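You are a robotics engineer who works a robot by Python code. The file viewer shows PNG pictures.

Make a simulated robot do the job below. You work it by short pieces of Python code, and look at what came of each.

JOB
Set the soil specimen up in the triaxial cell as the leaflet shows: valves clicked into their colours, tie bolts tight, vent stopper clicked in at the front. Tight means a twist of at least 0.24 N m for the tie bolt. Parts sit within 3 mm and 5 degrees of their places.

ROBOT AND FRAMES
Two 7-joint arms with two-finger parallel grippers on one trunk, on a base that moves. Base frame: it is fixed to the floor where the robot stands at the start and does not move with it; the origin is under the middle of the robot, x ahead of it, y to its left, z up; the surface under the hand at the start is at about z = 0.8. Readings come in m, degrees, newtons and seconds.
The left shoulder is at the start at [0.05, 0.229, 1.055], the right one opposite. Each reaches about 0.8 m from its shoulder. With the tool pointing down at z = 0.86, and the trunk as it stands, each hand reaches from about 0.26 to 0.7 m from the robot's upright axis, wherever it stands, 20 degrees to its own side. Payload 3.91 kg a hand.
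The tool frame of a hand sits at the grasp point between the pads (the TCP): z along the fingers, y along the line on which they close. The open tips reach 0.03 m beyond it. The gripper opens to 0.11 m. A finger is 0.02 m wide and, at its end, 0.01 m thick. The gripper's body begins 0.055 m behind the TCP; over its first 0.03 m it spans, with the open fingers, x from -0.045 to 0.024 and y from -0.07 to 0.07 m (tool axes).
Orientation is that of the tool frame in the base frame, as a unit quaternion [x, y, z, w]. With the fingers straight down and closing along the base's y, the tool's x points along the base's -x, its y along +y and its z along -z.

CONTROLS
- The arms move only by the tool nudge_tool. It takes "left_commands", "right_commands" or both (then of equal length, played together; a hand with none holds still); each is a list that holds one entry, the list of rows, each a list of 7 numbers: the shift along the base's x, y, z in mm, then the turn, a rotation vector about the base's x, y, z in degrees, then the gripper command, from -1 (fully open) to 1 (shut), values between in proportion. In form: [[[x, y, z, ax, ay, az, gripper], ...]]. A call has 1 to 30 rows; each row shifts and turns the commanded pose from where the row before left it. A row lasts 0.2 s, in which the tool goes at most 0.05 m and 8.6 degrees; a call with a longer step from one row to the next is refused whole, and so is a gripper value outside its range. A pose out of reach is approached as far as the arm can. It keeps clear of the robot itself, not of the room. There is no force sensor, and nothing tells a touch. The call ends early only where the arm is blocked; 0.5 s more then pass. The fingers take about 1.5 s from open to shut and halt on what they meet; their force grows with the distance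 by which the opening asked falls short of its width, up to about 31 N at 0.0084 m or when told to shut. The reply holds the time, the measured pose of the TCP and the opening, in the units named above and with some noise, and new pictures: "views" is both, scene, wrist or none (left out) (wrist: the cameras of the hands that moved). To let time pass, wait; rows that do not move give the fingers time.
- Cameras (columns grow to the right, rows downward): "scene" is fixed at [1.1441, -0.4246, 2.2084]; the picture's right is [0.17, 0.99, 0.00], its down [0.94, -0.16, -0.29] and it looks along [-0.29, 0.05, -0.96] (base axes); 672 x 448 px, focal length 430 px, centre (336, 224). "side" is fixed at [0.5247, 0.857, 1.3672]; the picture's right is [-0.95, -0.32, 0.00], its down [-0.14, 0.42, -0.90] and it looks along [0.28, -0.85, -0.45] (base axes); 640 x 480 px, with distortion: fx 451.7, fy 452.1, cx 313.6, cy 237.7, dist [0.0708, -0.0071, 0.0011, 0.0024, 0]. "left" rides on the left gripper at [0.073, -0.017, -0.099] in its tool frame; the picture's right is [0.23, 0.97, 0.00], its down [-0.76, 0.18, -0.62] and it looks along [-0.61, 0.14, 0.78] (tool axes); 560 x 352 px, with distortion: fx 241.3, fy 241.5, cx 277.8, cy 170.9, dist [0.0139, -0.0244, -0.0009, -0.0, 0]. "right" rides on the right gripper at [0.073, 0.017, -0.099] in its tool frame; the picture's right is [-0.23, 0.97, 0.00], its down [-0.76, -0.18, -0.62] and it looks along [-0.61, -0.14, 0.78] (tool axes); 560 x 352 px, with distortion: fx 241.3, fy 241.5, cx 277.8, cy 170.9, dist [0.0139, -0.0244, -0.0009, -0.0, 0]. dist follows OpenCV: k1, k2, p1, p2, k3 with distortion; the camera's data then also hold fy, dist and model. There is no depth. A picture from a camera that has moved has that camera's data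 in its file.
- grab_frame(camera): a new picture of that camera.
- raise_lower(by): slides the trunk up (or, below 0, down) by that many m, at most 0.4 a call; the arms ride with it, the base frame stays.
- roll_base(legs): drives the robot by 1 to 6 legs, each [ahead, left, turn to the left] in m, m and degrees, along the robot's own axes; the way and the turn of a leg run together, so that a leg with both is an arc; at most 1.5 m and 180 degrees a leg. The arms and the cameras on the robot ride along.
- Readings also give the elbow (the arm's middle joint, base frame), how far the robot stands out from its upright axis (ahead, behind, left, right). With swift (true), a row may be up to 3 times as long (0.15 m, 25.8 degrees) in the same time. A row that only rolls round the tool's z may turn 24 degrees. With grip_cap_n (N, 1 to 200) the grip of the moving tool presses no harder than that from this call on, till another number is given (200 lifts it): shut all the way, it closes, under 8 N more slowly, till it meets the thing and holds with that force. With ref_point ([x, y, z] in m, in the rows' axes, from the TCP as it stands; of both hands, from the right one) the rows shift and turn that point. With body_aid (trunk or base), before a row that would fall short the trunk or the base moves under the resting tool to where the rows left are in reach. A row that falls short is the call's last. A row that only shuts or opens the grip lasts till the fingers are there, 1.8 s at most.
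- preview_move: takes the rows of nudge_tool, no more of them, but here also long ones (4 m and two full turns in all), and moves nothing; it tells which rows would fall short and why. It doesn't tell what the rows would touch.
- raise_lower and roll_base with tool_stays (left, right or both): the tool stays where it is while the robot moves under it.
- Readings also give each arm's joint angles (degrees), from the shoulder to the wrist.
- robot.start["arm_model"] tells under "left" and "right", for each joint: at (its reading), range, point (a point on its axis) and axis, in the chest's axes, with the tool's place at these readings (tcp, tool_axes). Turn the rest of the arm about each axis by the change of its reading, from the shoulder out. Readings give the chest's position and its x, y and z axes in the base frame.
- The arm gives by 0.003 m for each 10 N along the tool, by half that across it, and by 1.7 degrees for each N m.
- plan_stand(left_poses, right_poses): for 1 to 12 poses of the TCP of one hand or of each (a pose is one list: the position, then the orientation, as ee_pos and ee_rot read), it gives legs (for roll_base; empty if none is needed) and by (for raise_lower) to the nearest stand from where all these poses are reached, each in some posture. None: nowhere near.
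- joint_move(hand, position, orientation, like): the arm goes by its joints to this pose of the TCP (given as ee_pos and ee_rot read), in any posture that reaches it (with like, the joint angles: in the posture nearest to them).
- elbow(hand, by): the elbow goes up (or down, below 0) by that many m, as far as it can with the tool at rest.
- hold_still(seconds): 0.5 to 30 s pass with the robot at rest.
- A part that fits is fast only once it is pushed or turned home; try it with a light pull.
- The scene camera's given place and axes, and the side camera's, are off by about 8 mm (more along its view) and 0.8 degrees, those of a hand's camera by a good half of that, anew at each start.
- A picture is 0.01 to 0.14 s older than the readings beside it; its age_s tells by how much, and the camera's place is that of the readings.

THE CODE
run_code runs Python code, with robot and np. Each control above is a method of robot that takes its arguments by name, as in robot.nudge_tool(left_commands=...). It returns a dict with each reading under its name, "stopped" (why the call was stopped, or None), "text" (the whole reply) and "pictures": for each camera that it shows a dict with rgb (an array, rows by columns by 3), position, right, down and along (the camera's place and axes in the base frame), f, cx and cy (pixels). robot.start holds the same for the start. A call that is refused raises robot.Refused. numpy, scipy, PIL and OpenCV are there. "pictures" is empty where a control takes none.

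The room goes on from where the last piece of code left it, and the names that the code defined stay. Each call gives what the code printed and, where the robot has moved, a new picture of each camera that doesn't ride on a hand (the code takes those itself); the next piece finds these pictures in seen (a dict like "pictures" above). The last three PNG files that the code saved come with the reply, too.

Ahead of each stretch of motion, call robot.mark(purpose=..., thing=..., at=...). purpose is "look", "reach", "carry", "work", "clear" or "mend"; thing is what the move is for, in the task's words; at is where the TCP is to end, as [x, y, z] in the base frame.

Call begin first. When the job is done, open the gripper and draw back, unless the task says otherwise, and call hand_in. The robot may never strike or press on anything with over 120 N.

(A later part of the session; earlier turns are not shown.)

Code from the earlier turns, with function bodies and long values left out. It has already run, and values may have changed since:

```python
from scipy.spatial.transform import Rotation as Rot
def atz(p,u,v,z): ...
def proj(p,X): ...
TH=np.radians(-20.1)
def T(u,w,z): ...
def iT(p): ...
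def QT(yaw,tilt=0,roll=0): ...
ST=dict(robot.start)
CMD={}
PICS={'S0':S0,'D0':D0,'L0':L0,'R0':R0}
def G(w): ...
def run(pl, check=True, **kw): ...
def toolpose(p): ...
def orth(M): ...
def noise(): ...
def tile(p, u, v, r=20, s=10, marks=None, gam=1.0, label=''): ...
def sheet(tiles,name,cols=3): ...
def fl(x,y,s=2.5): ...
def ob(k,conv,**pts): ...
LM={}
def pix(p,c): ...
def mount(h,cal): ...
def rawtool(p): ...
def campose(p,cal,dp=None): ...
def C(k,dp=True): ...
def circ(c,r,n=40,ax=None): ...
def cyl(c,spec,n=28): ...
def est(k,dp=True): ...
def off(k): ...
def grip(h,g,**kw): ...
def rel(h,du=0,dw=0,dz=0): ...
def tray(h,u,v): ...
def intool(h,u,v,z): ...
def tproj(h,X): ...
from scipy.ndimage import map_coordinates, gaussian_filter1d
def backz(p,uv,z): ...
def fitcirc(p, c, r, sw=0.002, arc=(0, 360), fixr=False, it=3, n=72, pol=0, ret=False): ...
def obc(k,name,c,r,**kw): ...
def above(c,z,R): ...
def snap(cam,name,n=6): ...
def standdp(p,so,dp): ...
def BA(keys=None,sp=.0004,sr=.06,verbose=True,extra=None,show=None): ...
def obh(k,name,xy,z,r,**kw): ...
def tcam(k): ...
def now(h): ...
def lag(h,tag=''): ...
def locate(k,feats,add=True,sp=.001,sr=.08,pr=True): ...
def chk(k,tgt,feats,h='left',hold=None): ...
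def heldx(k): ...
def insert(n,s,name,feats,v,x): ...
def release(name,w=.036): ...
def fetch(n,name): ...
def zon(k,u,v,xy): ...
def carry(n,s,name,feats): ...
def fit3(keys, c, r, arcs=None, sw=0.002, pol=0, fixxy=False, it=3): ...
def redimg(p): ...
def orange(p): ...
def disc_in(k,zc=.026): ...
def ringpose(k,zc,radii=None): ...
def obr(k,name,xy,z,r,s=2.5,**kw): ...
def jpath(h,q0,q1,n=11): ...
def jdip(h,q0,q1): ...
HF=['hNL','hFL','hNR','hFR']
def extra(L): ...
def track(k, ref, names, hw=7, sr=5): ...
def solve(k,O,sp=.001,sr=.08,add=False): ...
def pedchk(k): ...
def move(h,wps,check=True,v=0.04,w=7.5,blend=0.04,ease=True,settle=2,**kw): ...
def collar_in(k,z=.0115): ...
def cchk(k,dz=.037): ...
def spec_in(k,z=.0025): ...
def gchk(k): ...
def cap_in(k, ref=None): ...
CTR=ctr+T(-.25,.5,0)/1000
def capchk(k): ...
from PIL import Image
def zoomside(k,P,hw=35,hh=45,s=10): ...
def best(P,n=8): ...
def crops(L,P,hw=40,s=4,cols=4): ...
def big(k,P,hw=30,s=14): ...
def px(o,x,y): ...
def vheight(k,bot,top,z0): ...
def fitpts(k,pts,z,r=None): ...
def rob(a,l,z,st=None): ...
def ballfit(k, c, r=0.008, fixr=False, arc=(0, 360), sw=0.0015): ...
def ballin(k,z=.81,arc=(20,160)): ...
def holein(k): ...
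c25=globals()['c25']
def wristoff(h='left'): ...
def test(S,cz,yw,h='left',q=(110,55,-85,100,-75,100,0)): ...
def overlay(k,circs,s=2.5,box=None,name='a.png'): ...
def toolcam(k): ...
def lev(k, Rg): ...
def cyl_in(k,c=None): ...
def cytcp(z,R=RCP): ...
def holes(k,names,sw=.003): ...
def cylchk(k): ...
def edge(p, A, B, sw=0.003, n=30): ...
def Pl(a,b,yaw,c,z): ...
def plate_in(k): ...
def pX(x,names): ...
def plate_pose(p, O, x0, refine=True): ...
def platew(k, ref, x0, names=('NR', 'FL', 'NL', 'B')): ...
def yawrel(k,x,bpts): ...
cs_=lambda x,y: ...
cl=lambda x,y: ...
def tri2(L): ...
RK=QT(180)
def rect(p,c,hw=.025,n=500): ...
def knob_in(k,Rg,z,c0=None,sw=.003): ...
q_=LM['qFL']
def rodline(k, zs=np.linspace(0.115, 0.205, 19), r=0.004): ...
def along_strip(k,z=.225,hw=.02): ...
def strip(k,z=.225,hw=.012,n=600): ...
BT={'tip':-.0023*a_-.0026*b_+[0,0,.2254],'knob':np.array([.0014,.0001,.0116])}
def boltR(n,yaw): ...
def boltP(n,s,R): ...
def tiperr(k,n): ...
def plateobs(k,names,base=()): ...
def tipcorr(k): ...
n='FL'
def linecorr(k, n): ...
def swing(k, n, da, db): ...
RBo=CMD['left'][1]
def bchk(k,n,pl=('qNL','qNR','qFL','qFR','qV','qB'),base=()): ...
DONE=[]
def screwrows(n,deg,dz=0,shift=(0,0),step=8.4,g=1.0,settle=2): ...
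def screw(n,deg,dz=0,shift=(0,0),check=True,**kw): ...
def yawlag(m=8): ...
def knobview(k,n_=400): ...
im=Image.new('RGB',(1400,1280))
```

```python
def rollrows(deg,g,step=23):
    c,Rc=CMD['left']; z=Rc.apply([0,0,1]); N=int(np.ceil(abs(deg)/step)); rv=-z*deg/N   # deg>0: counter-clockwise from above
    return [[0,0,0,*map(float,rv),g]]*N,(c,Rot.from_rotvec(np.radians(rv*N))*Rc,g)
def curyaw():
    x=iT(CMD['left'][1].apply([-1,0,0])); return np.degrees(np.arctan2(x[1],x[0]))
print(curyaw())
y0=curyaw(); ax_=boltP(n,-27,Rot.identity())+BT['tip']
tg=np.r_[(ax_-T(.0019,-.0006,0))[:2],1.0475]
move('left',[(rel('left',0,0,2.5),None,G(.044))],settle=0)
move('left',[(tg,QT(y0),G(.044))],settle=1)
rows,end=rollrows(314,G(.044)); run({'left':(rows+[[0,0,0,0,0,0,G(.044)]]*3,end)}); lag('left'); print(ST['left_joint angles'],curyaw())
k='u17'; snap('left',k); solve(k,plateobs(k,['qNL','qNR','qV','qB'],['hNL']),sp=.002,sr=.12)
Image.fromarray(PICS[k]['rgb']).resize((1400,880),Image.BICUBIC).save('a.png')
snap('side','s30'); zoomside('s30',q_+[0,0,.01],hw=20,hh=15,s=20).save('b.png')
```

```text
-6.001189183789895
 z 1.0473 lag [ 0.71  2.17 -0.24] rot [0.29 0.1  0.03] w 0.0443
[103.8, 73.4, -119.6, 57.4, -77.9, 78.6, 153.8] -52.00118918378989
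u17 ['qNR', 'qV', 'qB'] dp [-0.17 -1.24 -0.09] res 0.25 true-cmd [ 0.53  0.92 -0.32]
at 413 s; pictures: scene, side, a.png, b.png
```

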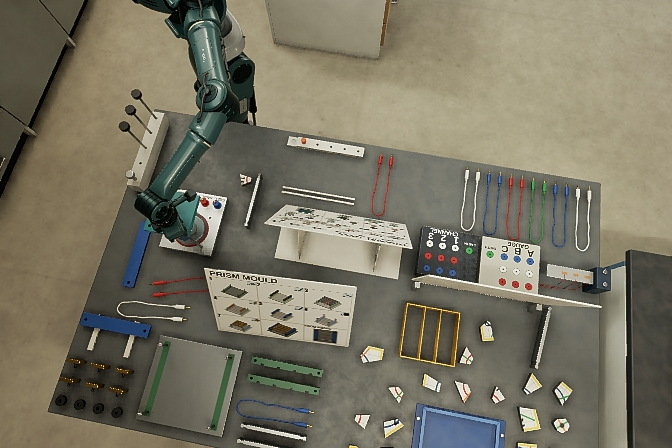

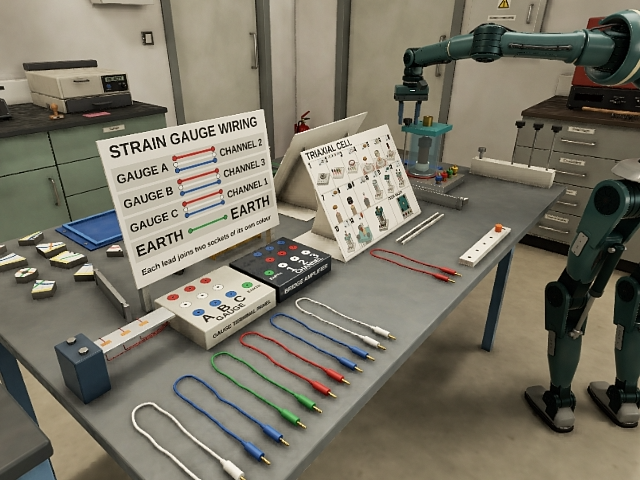

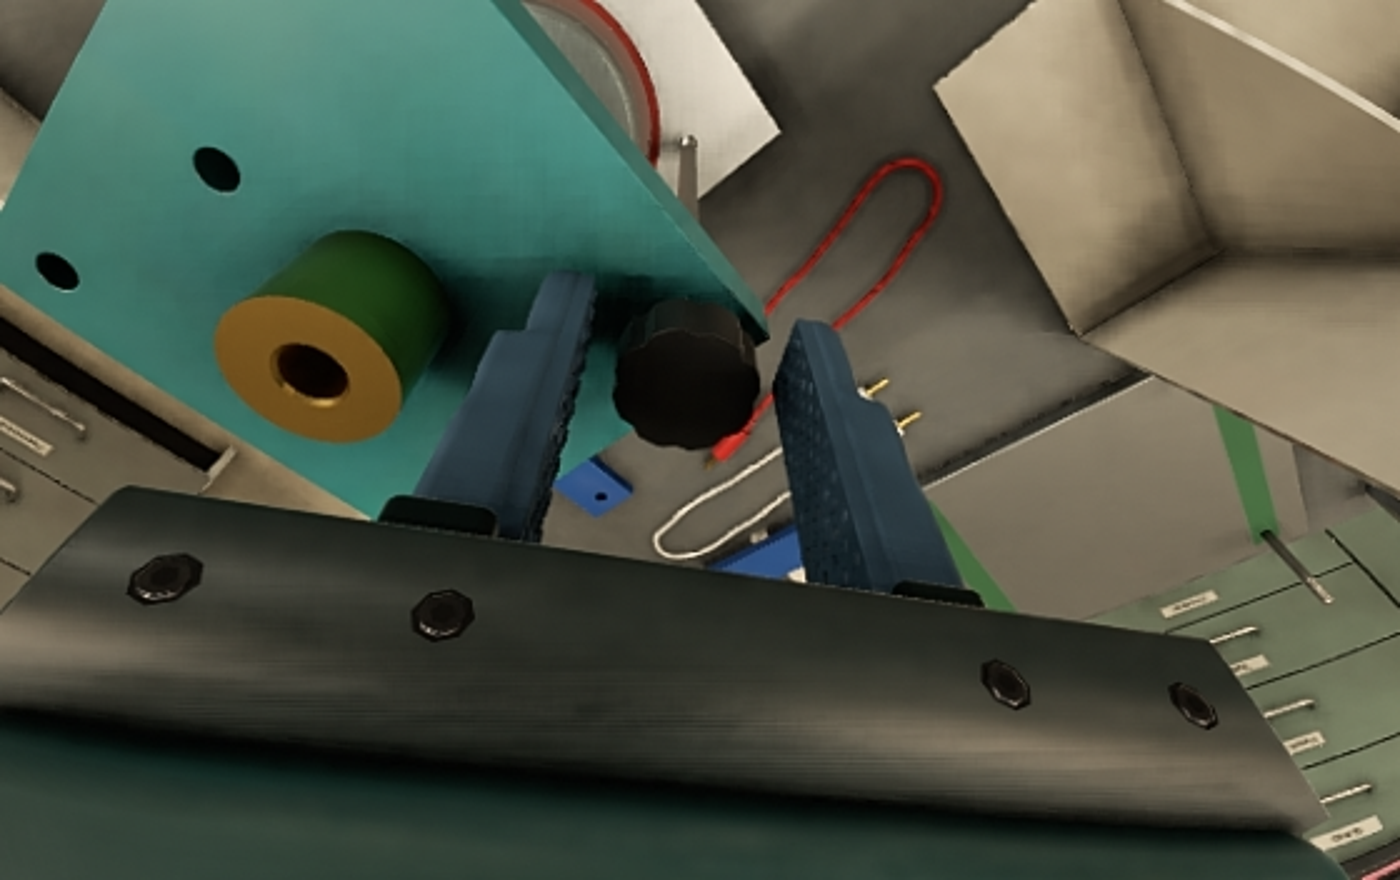

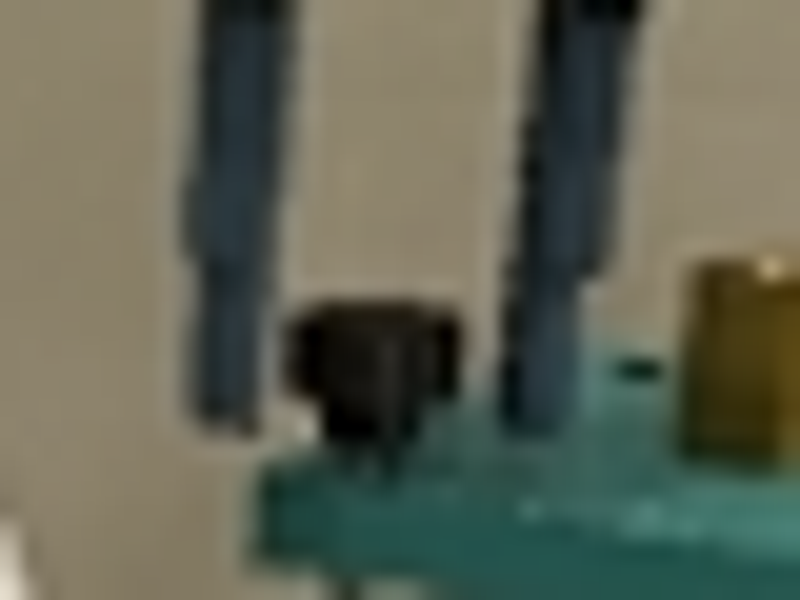

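```python
x,y=proj(PICS['s27'],np.array([q_+[0,0,.02]]))[0].astype(int); print(x,y)
for kk in ('s27','s28','s30'): print(kk,PICS[kk]['rgb'][y-1:y+14,x-2:x+1].mean((1,2)).round(0))
im=Image.new('RGB',(1600,1300))
for i,kk in enumerate(('s27','s30')): im.paste(Image.fromarray(PICS[kk]['rgb']).crop((x-12,y-4,x+20,y+20)).resize((800,600),Image.NEAREST),(800*i,0))
k='u17'; p=C(k); t,R=est(k)
for z in (1.033,1.035,1.037):
    cc,rr,q=fitcirc(p,np.r_[q_[:2]+T(.002,-.002,0)[:2],z],.0159,sw=.004,arc=(-140,40)); print(z,'knob-hole',(iT(cc-q_)*1000).round(2),round(rr*1000,2),q)
print('corner',iT(atz(p,*c25(781,132),.8282)),'u9',iT(atz(C('u9'),*c25(763,71),.8282)),'u14',iT(atz(C('u14'),*c25(620,56),.8282)),'u5',iT(atz(C('u5'),*c25(741,30),.8282)))
im.paste(overlay(k,[(LM['hFL'],.0043),(CTR+[0,0,.0035],.06),(np.r_[q_[:2],1.035],.016),(q_,.0046)],s=3.6,box=(190,0,390,190),name=None),(0,600))
im.paste(overlay('u13',[(LM['hFL'],.0043),(CTR+[0,0,.0035],.06),(np.r_[q_[:2],1.037],.016),(q_,.0046)],s=3.6,box=(190,0,390,190),name=None),(800,600)); im.save('a.png')
```

```text
409 116
s27 [125. 130. 115.  16.  24.  18.  17.  18.  11.   5.  53.  46.  61.  68.  66.]
s28 [126. 130. 125.  32.  23.  12.  12.  13.  11.   3.  38.  35.  58.  68.  65.]
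s30 [127. 129. 125.  35.  27.  27.  25.  26.  20.  14.  32.  45.  57.  67.  63.]
1.033 knob-hole [ 2.19 -2.27 22.24] 16.0 (0.12, 50)
1.035 knob-hole [ 1.12 -1.36 24.24] 15.71 (0.12, 50)
1.037 knob-hole [ 0.05 -0.45 26.24] 15.41 (0.11, 50)
corner [ 0.9827 -0.4826  0.8282] u9 [ 0.9844 -0.4818  0.8282] u14 [ 0.9835 -0.4833  0.8282] u5 [ 0.9848 -0.4825  0.8282]
at 413 s; pictures: a.png
```

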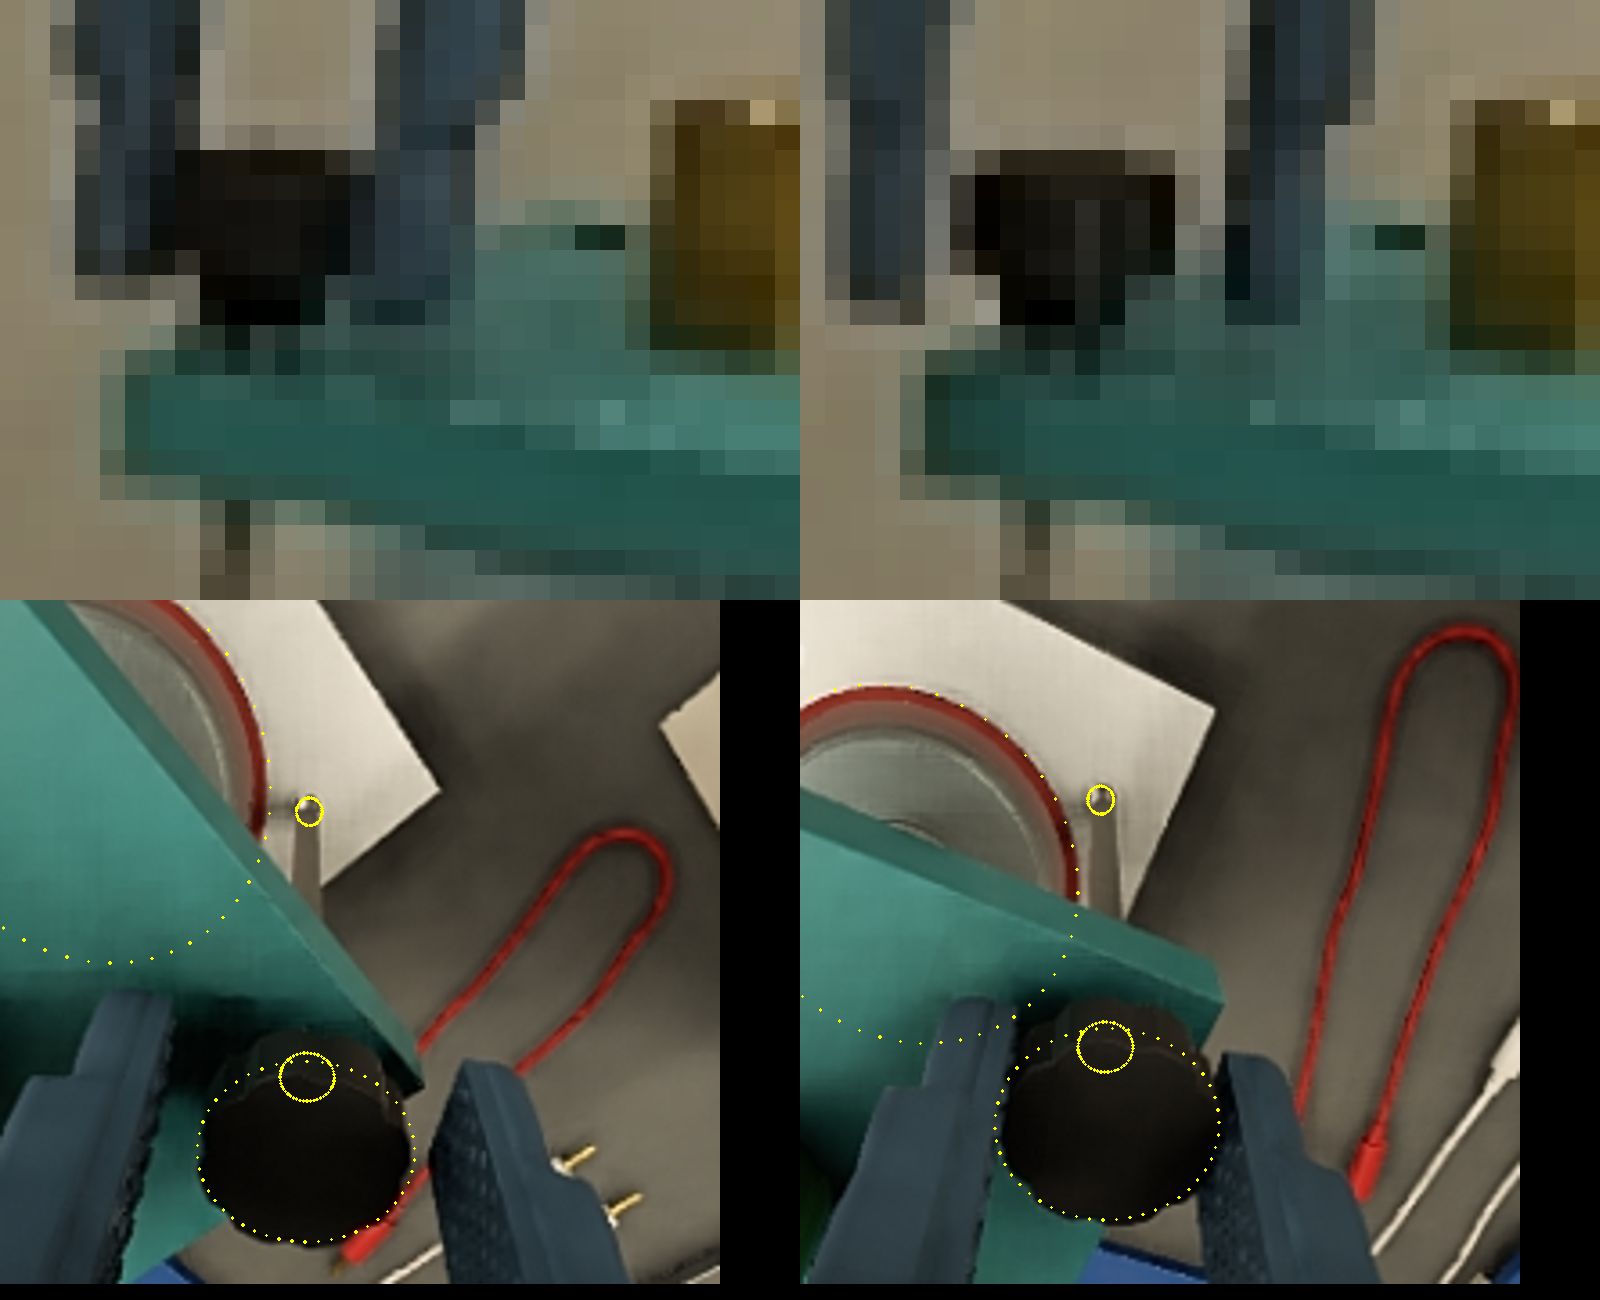

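```python
def knobpos(k,z,n=None,sw=.004):
    t,R=est(k); x=iT(R.apply([-1,0,0])); y=np.degrees(np.arctan2(x[1],x[0])); c0=np.r_[(t if n is None else LM['q'+n])[:2],z]
    return fitcirc(C(k),c0,.0158,sw=sw,arc=(y-90,y+90),fixr=True)
cc,_,q=knobpos('u17',1.0374,n); t,R=est('u17'); d=iT(cc-t)*1000; print(d,q,iT(cc-q_)*1000)
RS=CMD['left'][1]
move('left',[(rel('left',d[0],d[1],4),RS,G(.037))],v=.004,settle=0)
grip('left',1.0,grip_cap_n=20); lag('left'); snap('left','u18'); solve('u18',plateobs('u18',['qNL','qNR','qV','qB']),sp=.002,sr=.12)
move('left',[(rel('left',0,0,2.2),RS,1.0)],v=.003,settle=3); lag('left'); snap('left','u19'); solve('u19',plateobs('u19',['qNL','qNR','qV','qB']),sp=.002,sr=.12)
for kk in('u18','u19'): print(kk,iT(est(kk)[0]),iT(knobpos(kk,1.0374,n)[0]-q_)*1000)
```

```text
[ 0.9939 -1.4876 -9.7771] (0.25, 41) [-0.5022  0.2566 26.6362]
width 0.0305 None
 z 1.0508 lag [ 0.92  2.37 -0.68] rot [ 0.2  -0.08  0.08] w 0.0305
u18 ['qNR', 'qV', 'qB'] dp [-0.41 -0.77  0.1 ] res 0.17 true-cmd [ 0.51  1.6  -0.58]
 z 1.0509 lag [ 0.88  2.38 -2.81] rot [ 0.19 -0.05  0.11] w 0.0305
u19 ['qNR', 'qV', 'qB'] dp [-0.36 -0.71  0.11] res 0.17 true-cmd [ 0.52  1.68 -2.7 ]
u18 [ 0.9589 -0.5181  1.0509] [-0.2997  0.2564 26.6362]
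u19 [ 0.9589 -0.518   1.051 ] [-0.2843  0.265  26.6362]
at 416 s; pictures: scene, side
```

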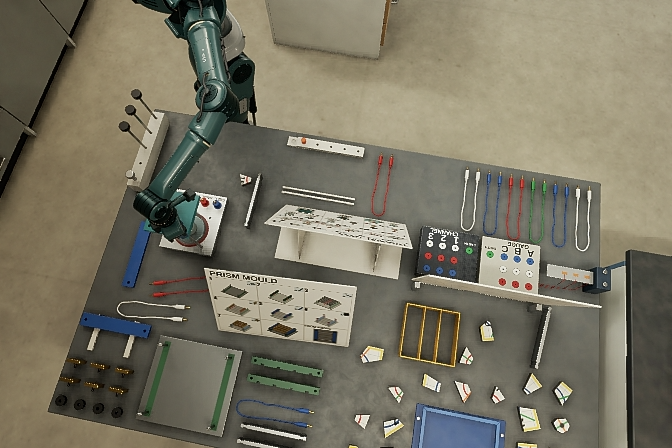

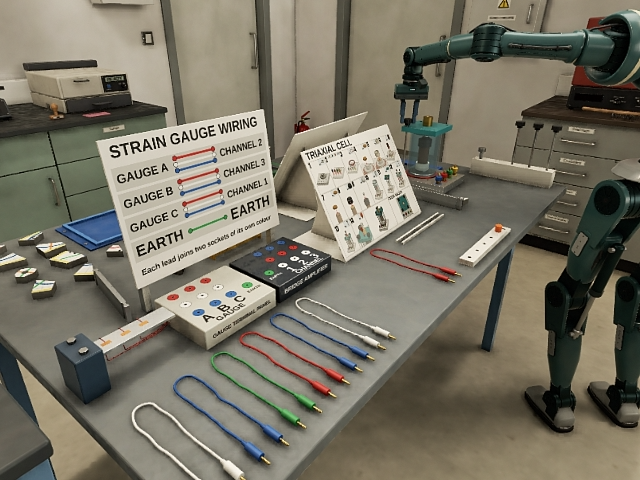

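```python
def kphase(k):
    # the notches' angle in the hand, from the knob's far outline
    t,R=est(k); p=lev(k,RK); z=KTOP-t[2]; c,r,q=fitcirc(p,[0,0,z],.0158,sw=.004,arc=(100,260),fixr=True)
    th=np.radians(np.arange(105,256,1.5)); d=np.c_[np.cos(th+TH),np.sin(th+TH),0*th]; s_=np.linspace(-.002,.0015,36); uv=proj(p,(c+d[:,None]*(.0158+s_)[None,:,None]).reshape(-1,3)).reshape(len(th),36,2)
    pr=np.stack([map_coordinates(p['rgb'][...,i].astype(float),[uv[...,1],uv[...,0]],order=3) for i in range(3)],-1); g=np.linalg.norm(gaussian_filter1d(pr,1.5,axis=1,order=1),axis=-1); r_=s_[g.argmax(1)]; r_=r_-gaussian_filter1d(r_,12,mode='nearest')
    F=(r_*np.exp(8j*th)).sum(); ph=(np.degrees(np.angle(-F))/8)%45; print('   notch at %.1f'%ph,'amp %.2f'%(abs(F)/len(th)*2000),'centre',(iT(c)*1000).round(1)[:2]); return ph
KTOP=1.0374
def turn(deg,k,step=15,cap=None,settle=2):
    rows,end=rollrows(-deg,1.0,step); run({'left':(rows+[[0,0,0,0,0,0,1.0]]*settle,end)},**({'grip_cap_n':cap} if cap else {})); lag('left','j7 %.0f'%ST['left_joint angles'][6]); snap('left',k); return kphase(k)
kphase('u18'); kphase('u19')
move('left',[(rel('left',-.1,-.4,-3.2),RS,1.0)],v=.004,settle=0,grip_cap_n=12)
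ph0=kphase('u19'); ks=['u19']
for i in range(3):
    k='u2%d'%i; ph=turn(105,k); ks.append(k)
    if abs((ph-ph0+22.5)%45-22.5)>4: break
im=Image.new('RGB',(1600,400))
for i,kk in enumerate(ks): im.paste(knobview(kk),(400*i,0))
im.save('a.png')
```

```text
notch at 2.9 amp 0.32 centre [-0.7  0.2]
   notch at 2.5 amp 0.30 centre [-0.8  0.2]
   notch at 2.5 amp 0.30 centre [-0.8  0.2]
j7 49 z 1.0506 lag [4.53 0.32 0.13] rot [-0.12 -0.64 -0.02] w 0.0304
   notch at 4.4 amp 0.49 centre [-0.1  1. ]
j7 -56 z 1.0504 lag [ 1.44 -2.58 -0.1 ] rot [-0.48 -0.24 -0.18] w 0.0304
   notch at 1.5 amp 0.41 centre [0.5 0.3]
j7 -161 z 1.0499 lag [ 0.11  0.01 -0.6 ] rot [-0.16  0.21 -0.11] w 0.0304
   notch at 3.6 amp 0.40 centre [0.8 0.9]
at 422 s; pictures: scene, side, a.png
```

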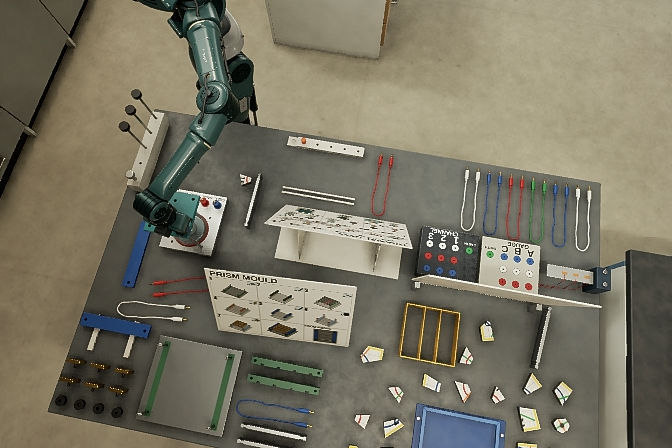

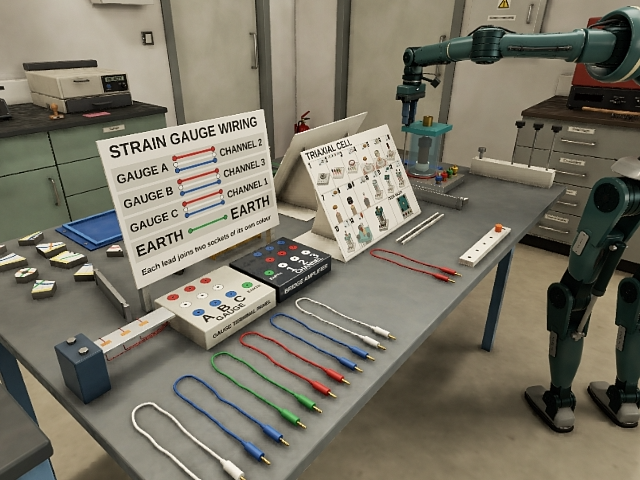

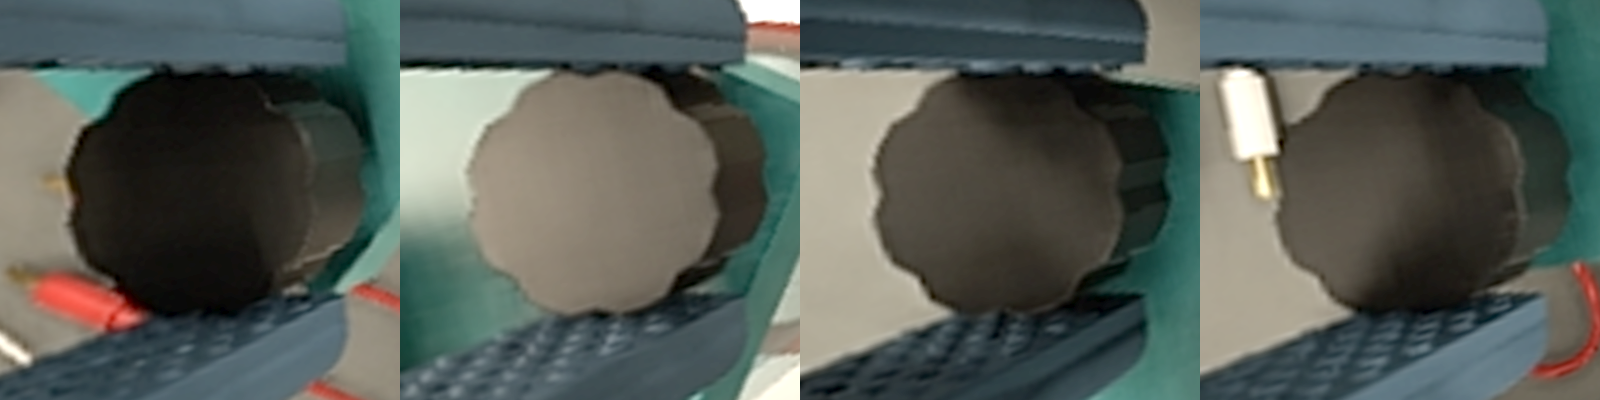

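```python
snap('side','s31',n=10); snap('scene','c31',n=10)
def diffim(a,b,box,s):
    A=Image.fromarray(PICS[a]['rgb']).crop(box);B=Image.fromarray(PICS[b]['rgb']).crop(box); D=np.clip(128+3*(np.array(B).astype(float)-np.array(A)),0,255).astype(np.uint8); w,h=A.size
    im=Image.new('RGB',(3*w*s,h*s))
    for i,x in enumerate((A,B,Image.fromarray(D))): im.paste(x.resize((w*s,h*s),Image.NEAREST),(i*w*s,0))
    return im
a=diffim('s23','s31',(395,105,470,200),7); b=diffim('c23','c31',(150,180,240,265),6); im=Image.new('RGB',(1620,1180)); im.paste(a,(0,0)); im.paste(b,(0,670)); im.save('a.png')
im=Image.new('RGB',(1680,1056))
for i,kk in enumerate(('u19','u20','u21','u22')): im.paste(Image.fromarray(PICS[kk]['rgb']).resize((840,528),Image.BICUBIC),(840*(i%2),528*(i//2)))
im.save('b.png')
for kk,nm_ in (('u20',['hFR']),('u21',[]),('u22',[])):
    O=plateobs(kk,['qNL','qNR','qFR','qV','qB'],nm_); print(kk,{a:(iT(atz(C(kk),*v,LM[a][2])-LM[a])*1000).round(1)[:2] for a,v in O.items()})
```

```text
u20 {'hFR': array([ 0.9, -0.1]), 'qFR': array([0.7, 0.1])}
u21 {'qNL': array([ 0.1, -1.6]), 'qNR': array([-0.5, -1. ]), 'qB': array([-0.6, -1.4])}
u22 {'qFR': array([-1.6,  0.1])}
at 422 s; pictures: a.png, b.png
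```

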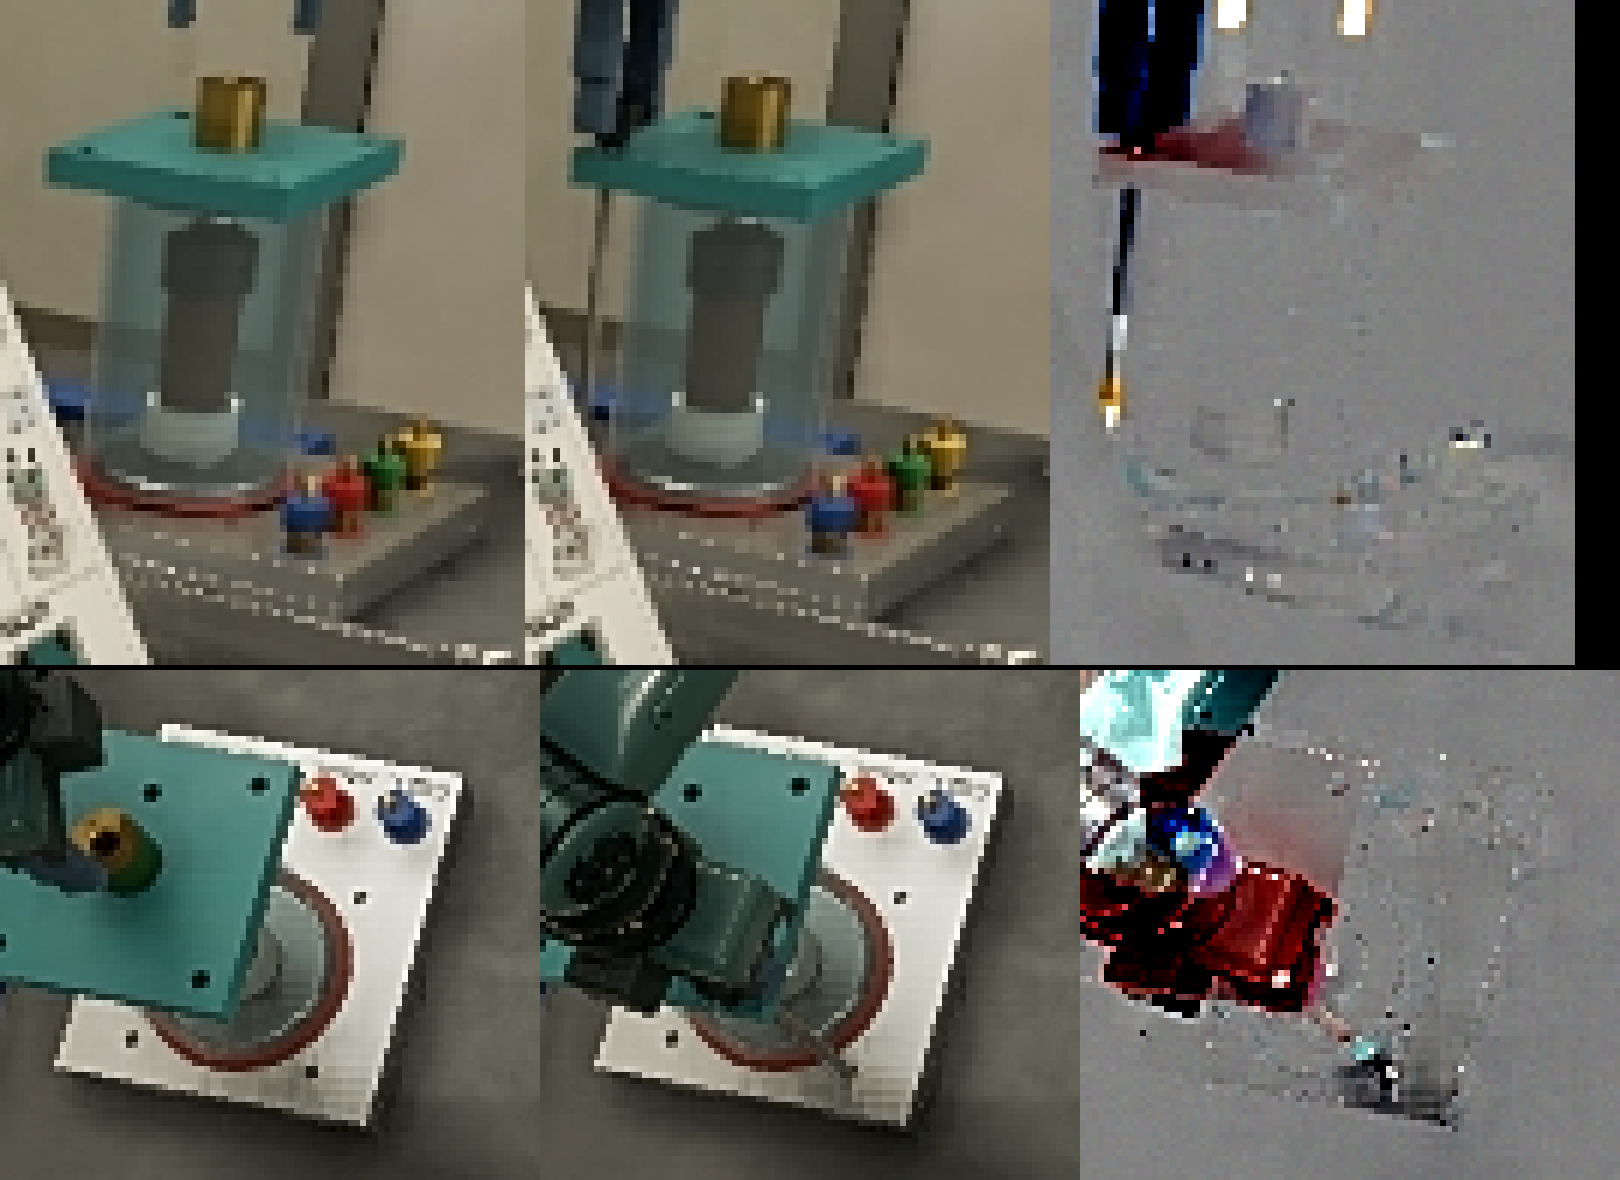

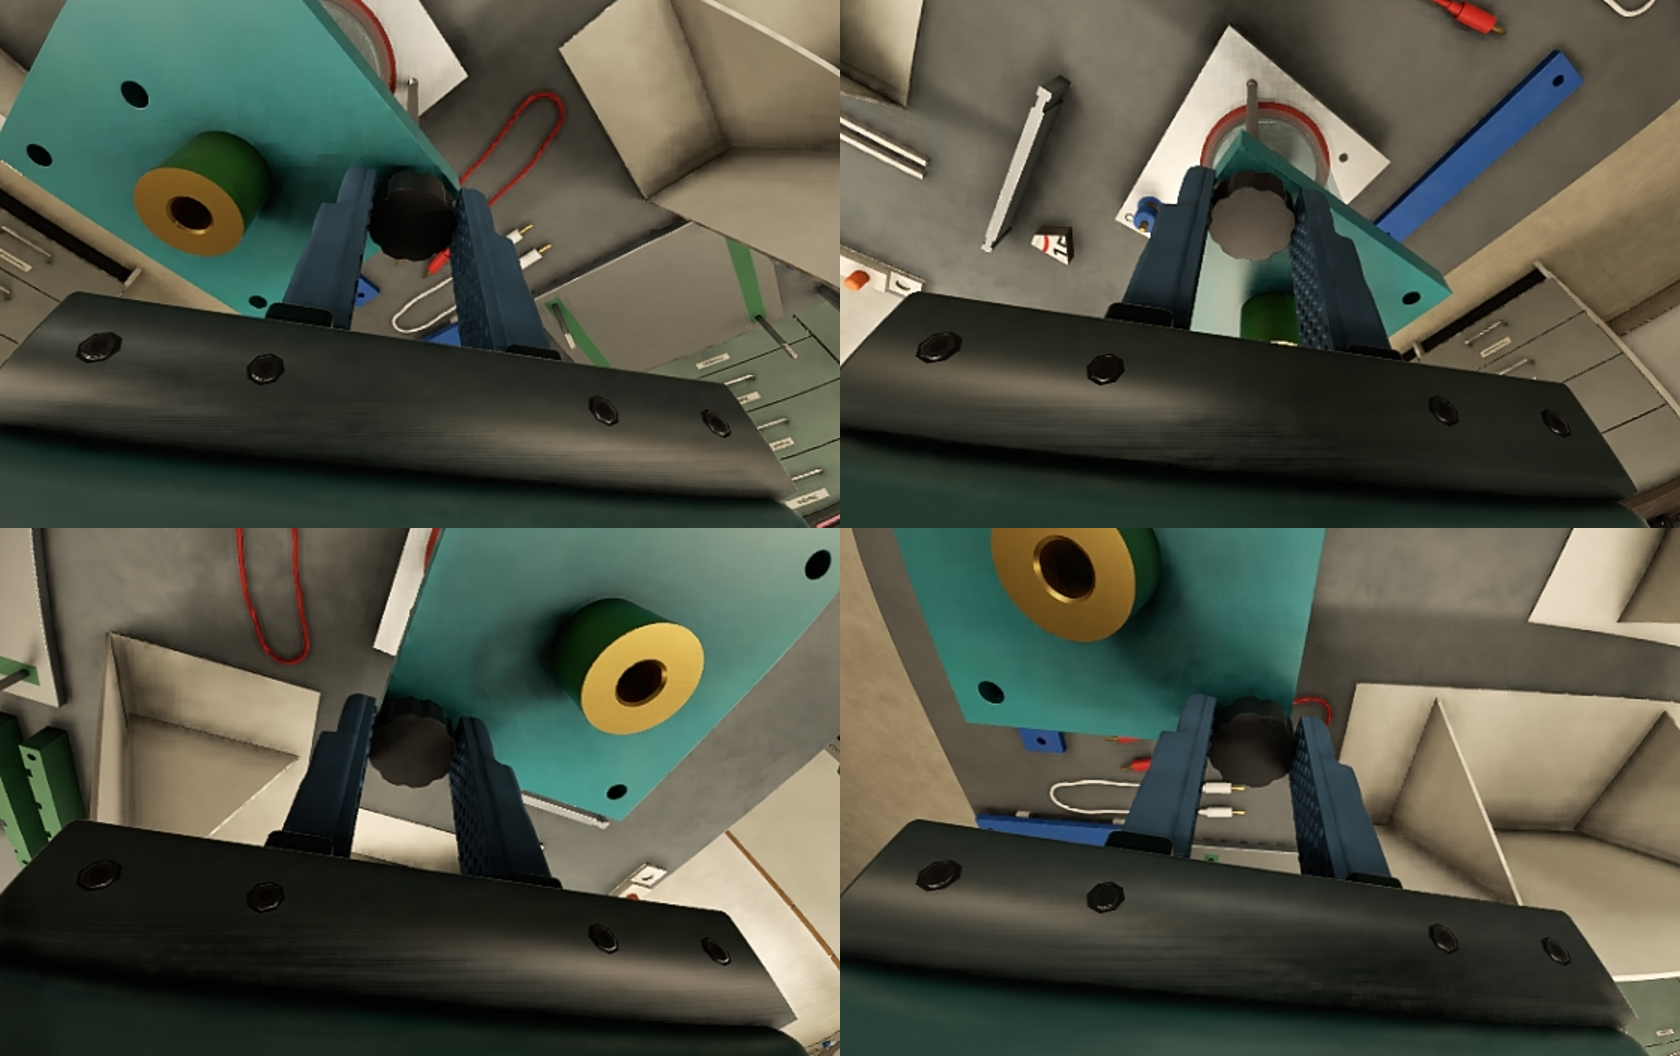

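```python
def rewind(k,n,deg=None,pl=('qNL','qNR','qFL','qFR','qV','qB')):
    deg=deg or 158-ST['left_joint angles'][6]
    rows,end=rollrows(deg,G(.043)); run({'left':([[0,0,0,0,0,0,G(.043)]]+rows+[[0,0,0,0,0,0,G(.043)]]*2,end)}); lag('left','j7 %.0f'%ST['left_joint angles'][6])
    snap('left',k); solve(k,plateobs(k,[a for a in pl if a[1:]!=n and a[1:] not in DONE]),sp=.002,sr=.12); return knobz(k,n)
def knobz(k,n):
    # height of the knob's top if it is centred over its hole
    global KTOP
    t,R=est(k); o=np.array(C(k)['position']); q=LM['q'+n]; a=(o-q)*[1,1,0]; D=np.linalg.norm(a); a/=D; z=KTOP
    for _ in range(2):
        cc,_,qq=knobpos(k,z,n); z=o[2]-(o[2]-z)*D/((o-cc)@a)
    cc,_,qq=knobpos(k,z,n); d=iT(cc-t)*1000; print('   knob top %.4f'%z,qq,'knob-hole',(iT(cc-q)*1000).round(2)[:2],'knob-tcp',d.round(2)); return z,d
knobz('u13',n); knobz('u17',n)
z,d=rewind('u23',n,deg=315); snap('side','s32',n=10)
for kk in ('s27','s30','s32'): print(kk,PICS[kk]['rgb'][y-1:y+14,x-2:x+1].mean((1,2)).round(0))
im=Image.new('RGB',(1600,600))
for i,kk in enumerate(('s30','s32')): im.paste(Image.fromarray(PICS[kk]['rgb']).crop((x-12,y-4,x+20,y+20)).resize((800,600),Image.NEAREST),(800*i,0))
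im.save('a.png')
```

```text
knob top 1.0387 (0.16, 49) knob-hole [0.69 0.21] knob-tcp [-0.42  2.99 -9.69]
   knob top 1.0368 (0.21, 45) knob-hole [-0.16 -0.11] knob-tcp [  1.34  -1.86 -10.33]
j7 154 z 1.0501 lag [ 0.22  1.22 -0.41] rot [0.34 0.03 0.26] w 0.0434
u23 ['qNR', 'qV', 'qB'] dp [ 0.61 -0.19  0.03] res 0.17 true-cmd [ 0.83  1.04 -0.38]
   knob top 1.0359 (0.29, 36) knob-hole [-0.07  0.02] knob-tcp [  0.24   0.05 -14.2 ]
s27 [125. 130. 115.  16.  24.  18.  17.  18.  11.   5.  53.  46.  61.  68.  66.]
s30 [127. 129. 125.  35.  27.  27.  25.  26.  20.  14.  32.  45.  57.  67.  63.]
s32 [127. 127. 133.  78.  28.  29.  27.  27.  31.  18.  19.  57.  63.  66.  65.]
at 426 s; pictures: scene, side, a.png
```

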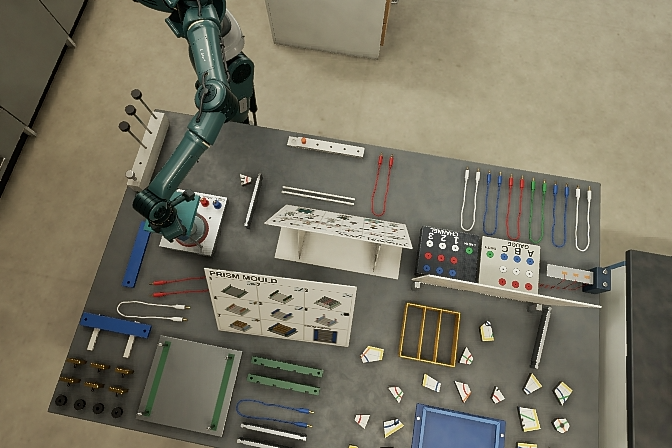

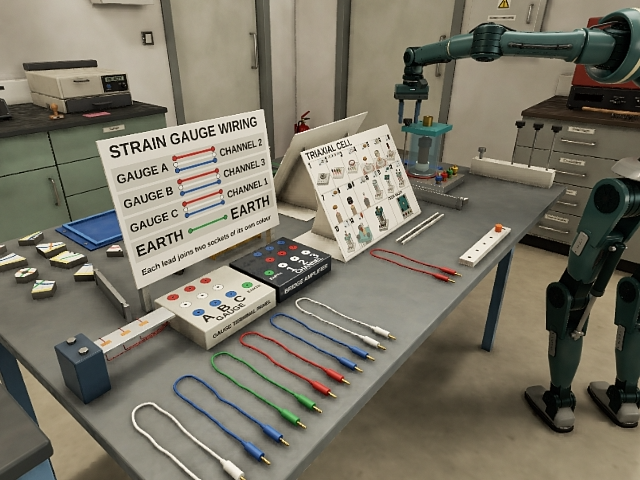

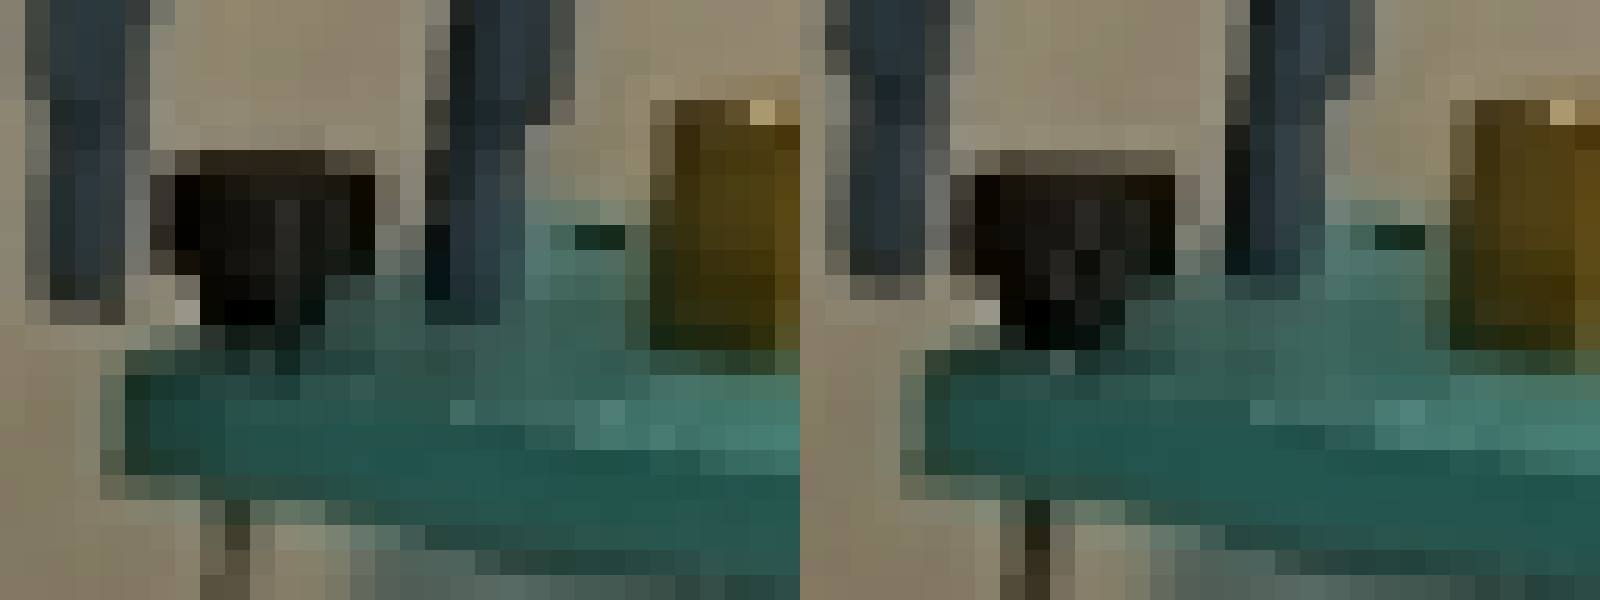

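```python
KTOP=z
def stroke(tag,chunks=(158,157),cap=12,dz=-.8):
    rows=[[0,0,dz,0,0,0,G(.036)]]; run({'left':(rows,(CMD['left'][0]+[0,0,dz/1000],CMD['left'][1],G(.036)))},check=False,grip_cap_n=cap) if dz else None
    grip('left',1.0,grip_cap_n=cap); lag('left'); snap('left',tag+'g'); ph0=kphase(tag+'g'); done=0
    for i,d_ in enumerate(chunks):
        ph=turn(d_,tag+str(i)); done+=d_; y=iT((now('left')[1]*CMD['left'][1].inv()).as_rotvec(degrees=True))[2]
        if abs((ph-ph0+22.5)%45-22.5)>4.5 or y>.45: print('   SLIP or twist after',done); return True
    return False
st_=stroke('v1',dz=-1.2)
if not st_:
    z,d=rewind('v1r',n,deg=315); KTOP=z; snap('side','s33',n=10); print(PICS['s33']['rgb'][y-1:y+14,x-2:x+1].mean((1,2)).round(0))
    im=Image.new('RGB',(1600,600))
    for i,kk in enumerate(('s32','s33')): im.paste(Image.fromarray(PICS[kk]['rgb']).crop((x-12,y-4,x+20,y+20)).resize((800,600),Image.NEAREST),(800*i,0))
    im.save('a.png')
```

```text
width 0.0315 None
 z 1.0483 lag [ 0.6   2.47 -1.  ] rot [0.47 0.02 0.18] w 0.0315
   notch at 1.5 amp 0.37 centre [0.2 0.1]
j7 -4 z 1.0487 lag [ 2.61  0.28 -0.55] rot [-0.16 -0.24 -0.1 ] w 0.0305
   notch at 12.3 amp 0.48 centre [3.3 0.4]
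   SLIP or twist after 158
at 431 s; pictures: scene, side
```

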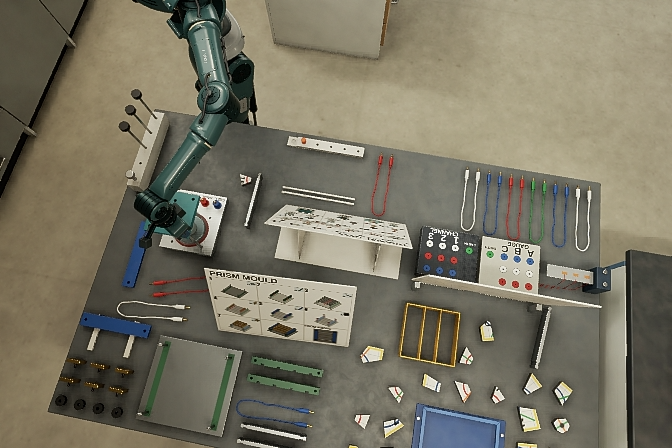

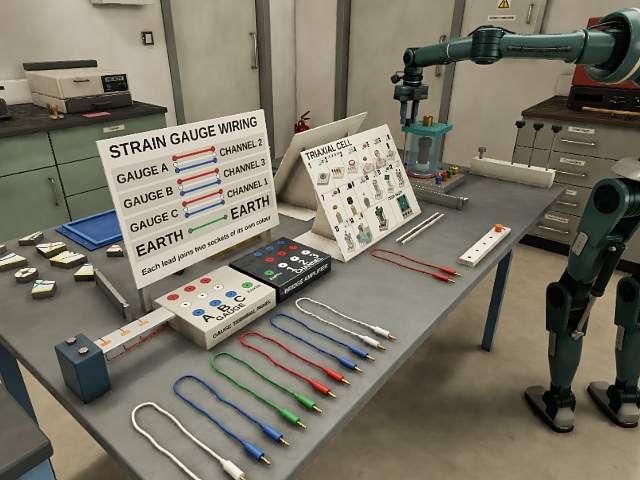

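```python
snap('side','s33',n=10); print(PICS['s33']['rgb'][y-1:y+14,x-2:x+1].mean((1,2)).round(0))
k='v10'; O=plateobs(k,['qNL','qNR','qFR','qV','qB'],['hFR']); print({a:(iT(atz(C(k),*v,LM[a][2])-LM[a])*1000).round(1)[:2] for a,v in O.items()}); solve(k,O,sp=.003,sr=.12); knobz(k,n); print(iT(est(k)[0]-q_)*1000)
im=Image.new('RGB',(1600,1480)); im.paste(Image.fromarray(PICS[k]['rgb']).resize((1400,880),Image.BICUBIC),(0,0))
im.paste(Image.fromarray(PICS['s33']['rgb']).crop((x-12,y-4,x+20,y+20)).resize((800,600),Image.NEAREST),(800,880)); im.paste(knobview('v1g'),(0,880)); im.paste(knobview('v10'),(400,880)); im.save('a.png')
diffim('s31','s33',(395,105,470,200),7).save('b.png')
```

```text
[127. 127. 134.  81.  15.  23.  24.  22.  27.  13.   9.  41.  55.  64.  63.]
{'hFR': array([ 2.3, -0.1]), 'qNR': array([2.7, 0. ]), 'qFR': array([ 2.1, -0.6]), 'qB': array([ 2.3, -0.7])}
v10 ['hFR', 'qNR', 'qFR', 'qB'] dp [-1.99  0.89  0.11] res 0.28 true-cmd [ 0.63  1.17 -0.44]
   knob top 1.0326 (0.21, 39) knob-hole [ 0.13 -0.24] knob-tcp [  0.63  -0.34 -16.22]
[-0.5064  0.1033 38.0939]
at 431 s; pictures: a.png, b.png
```

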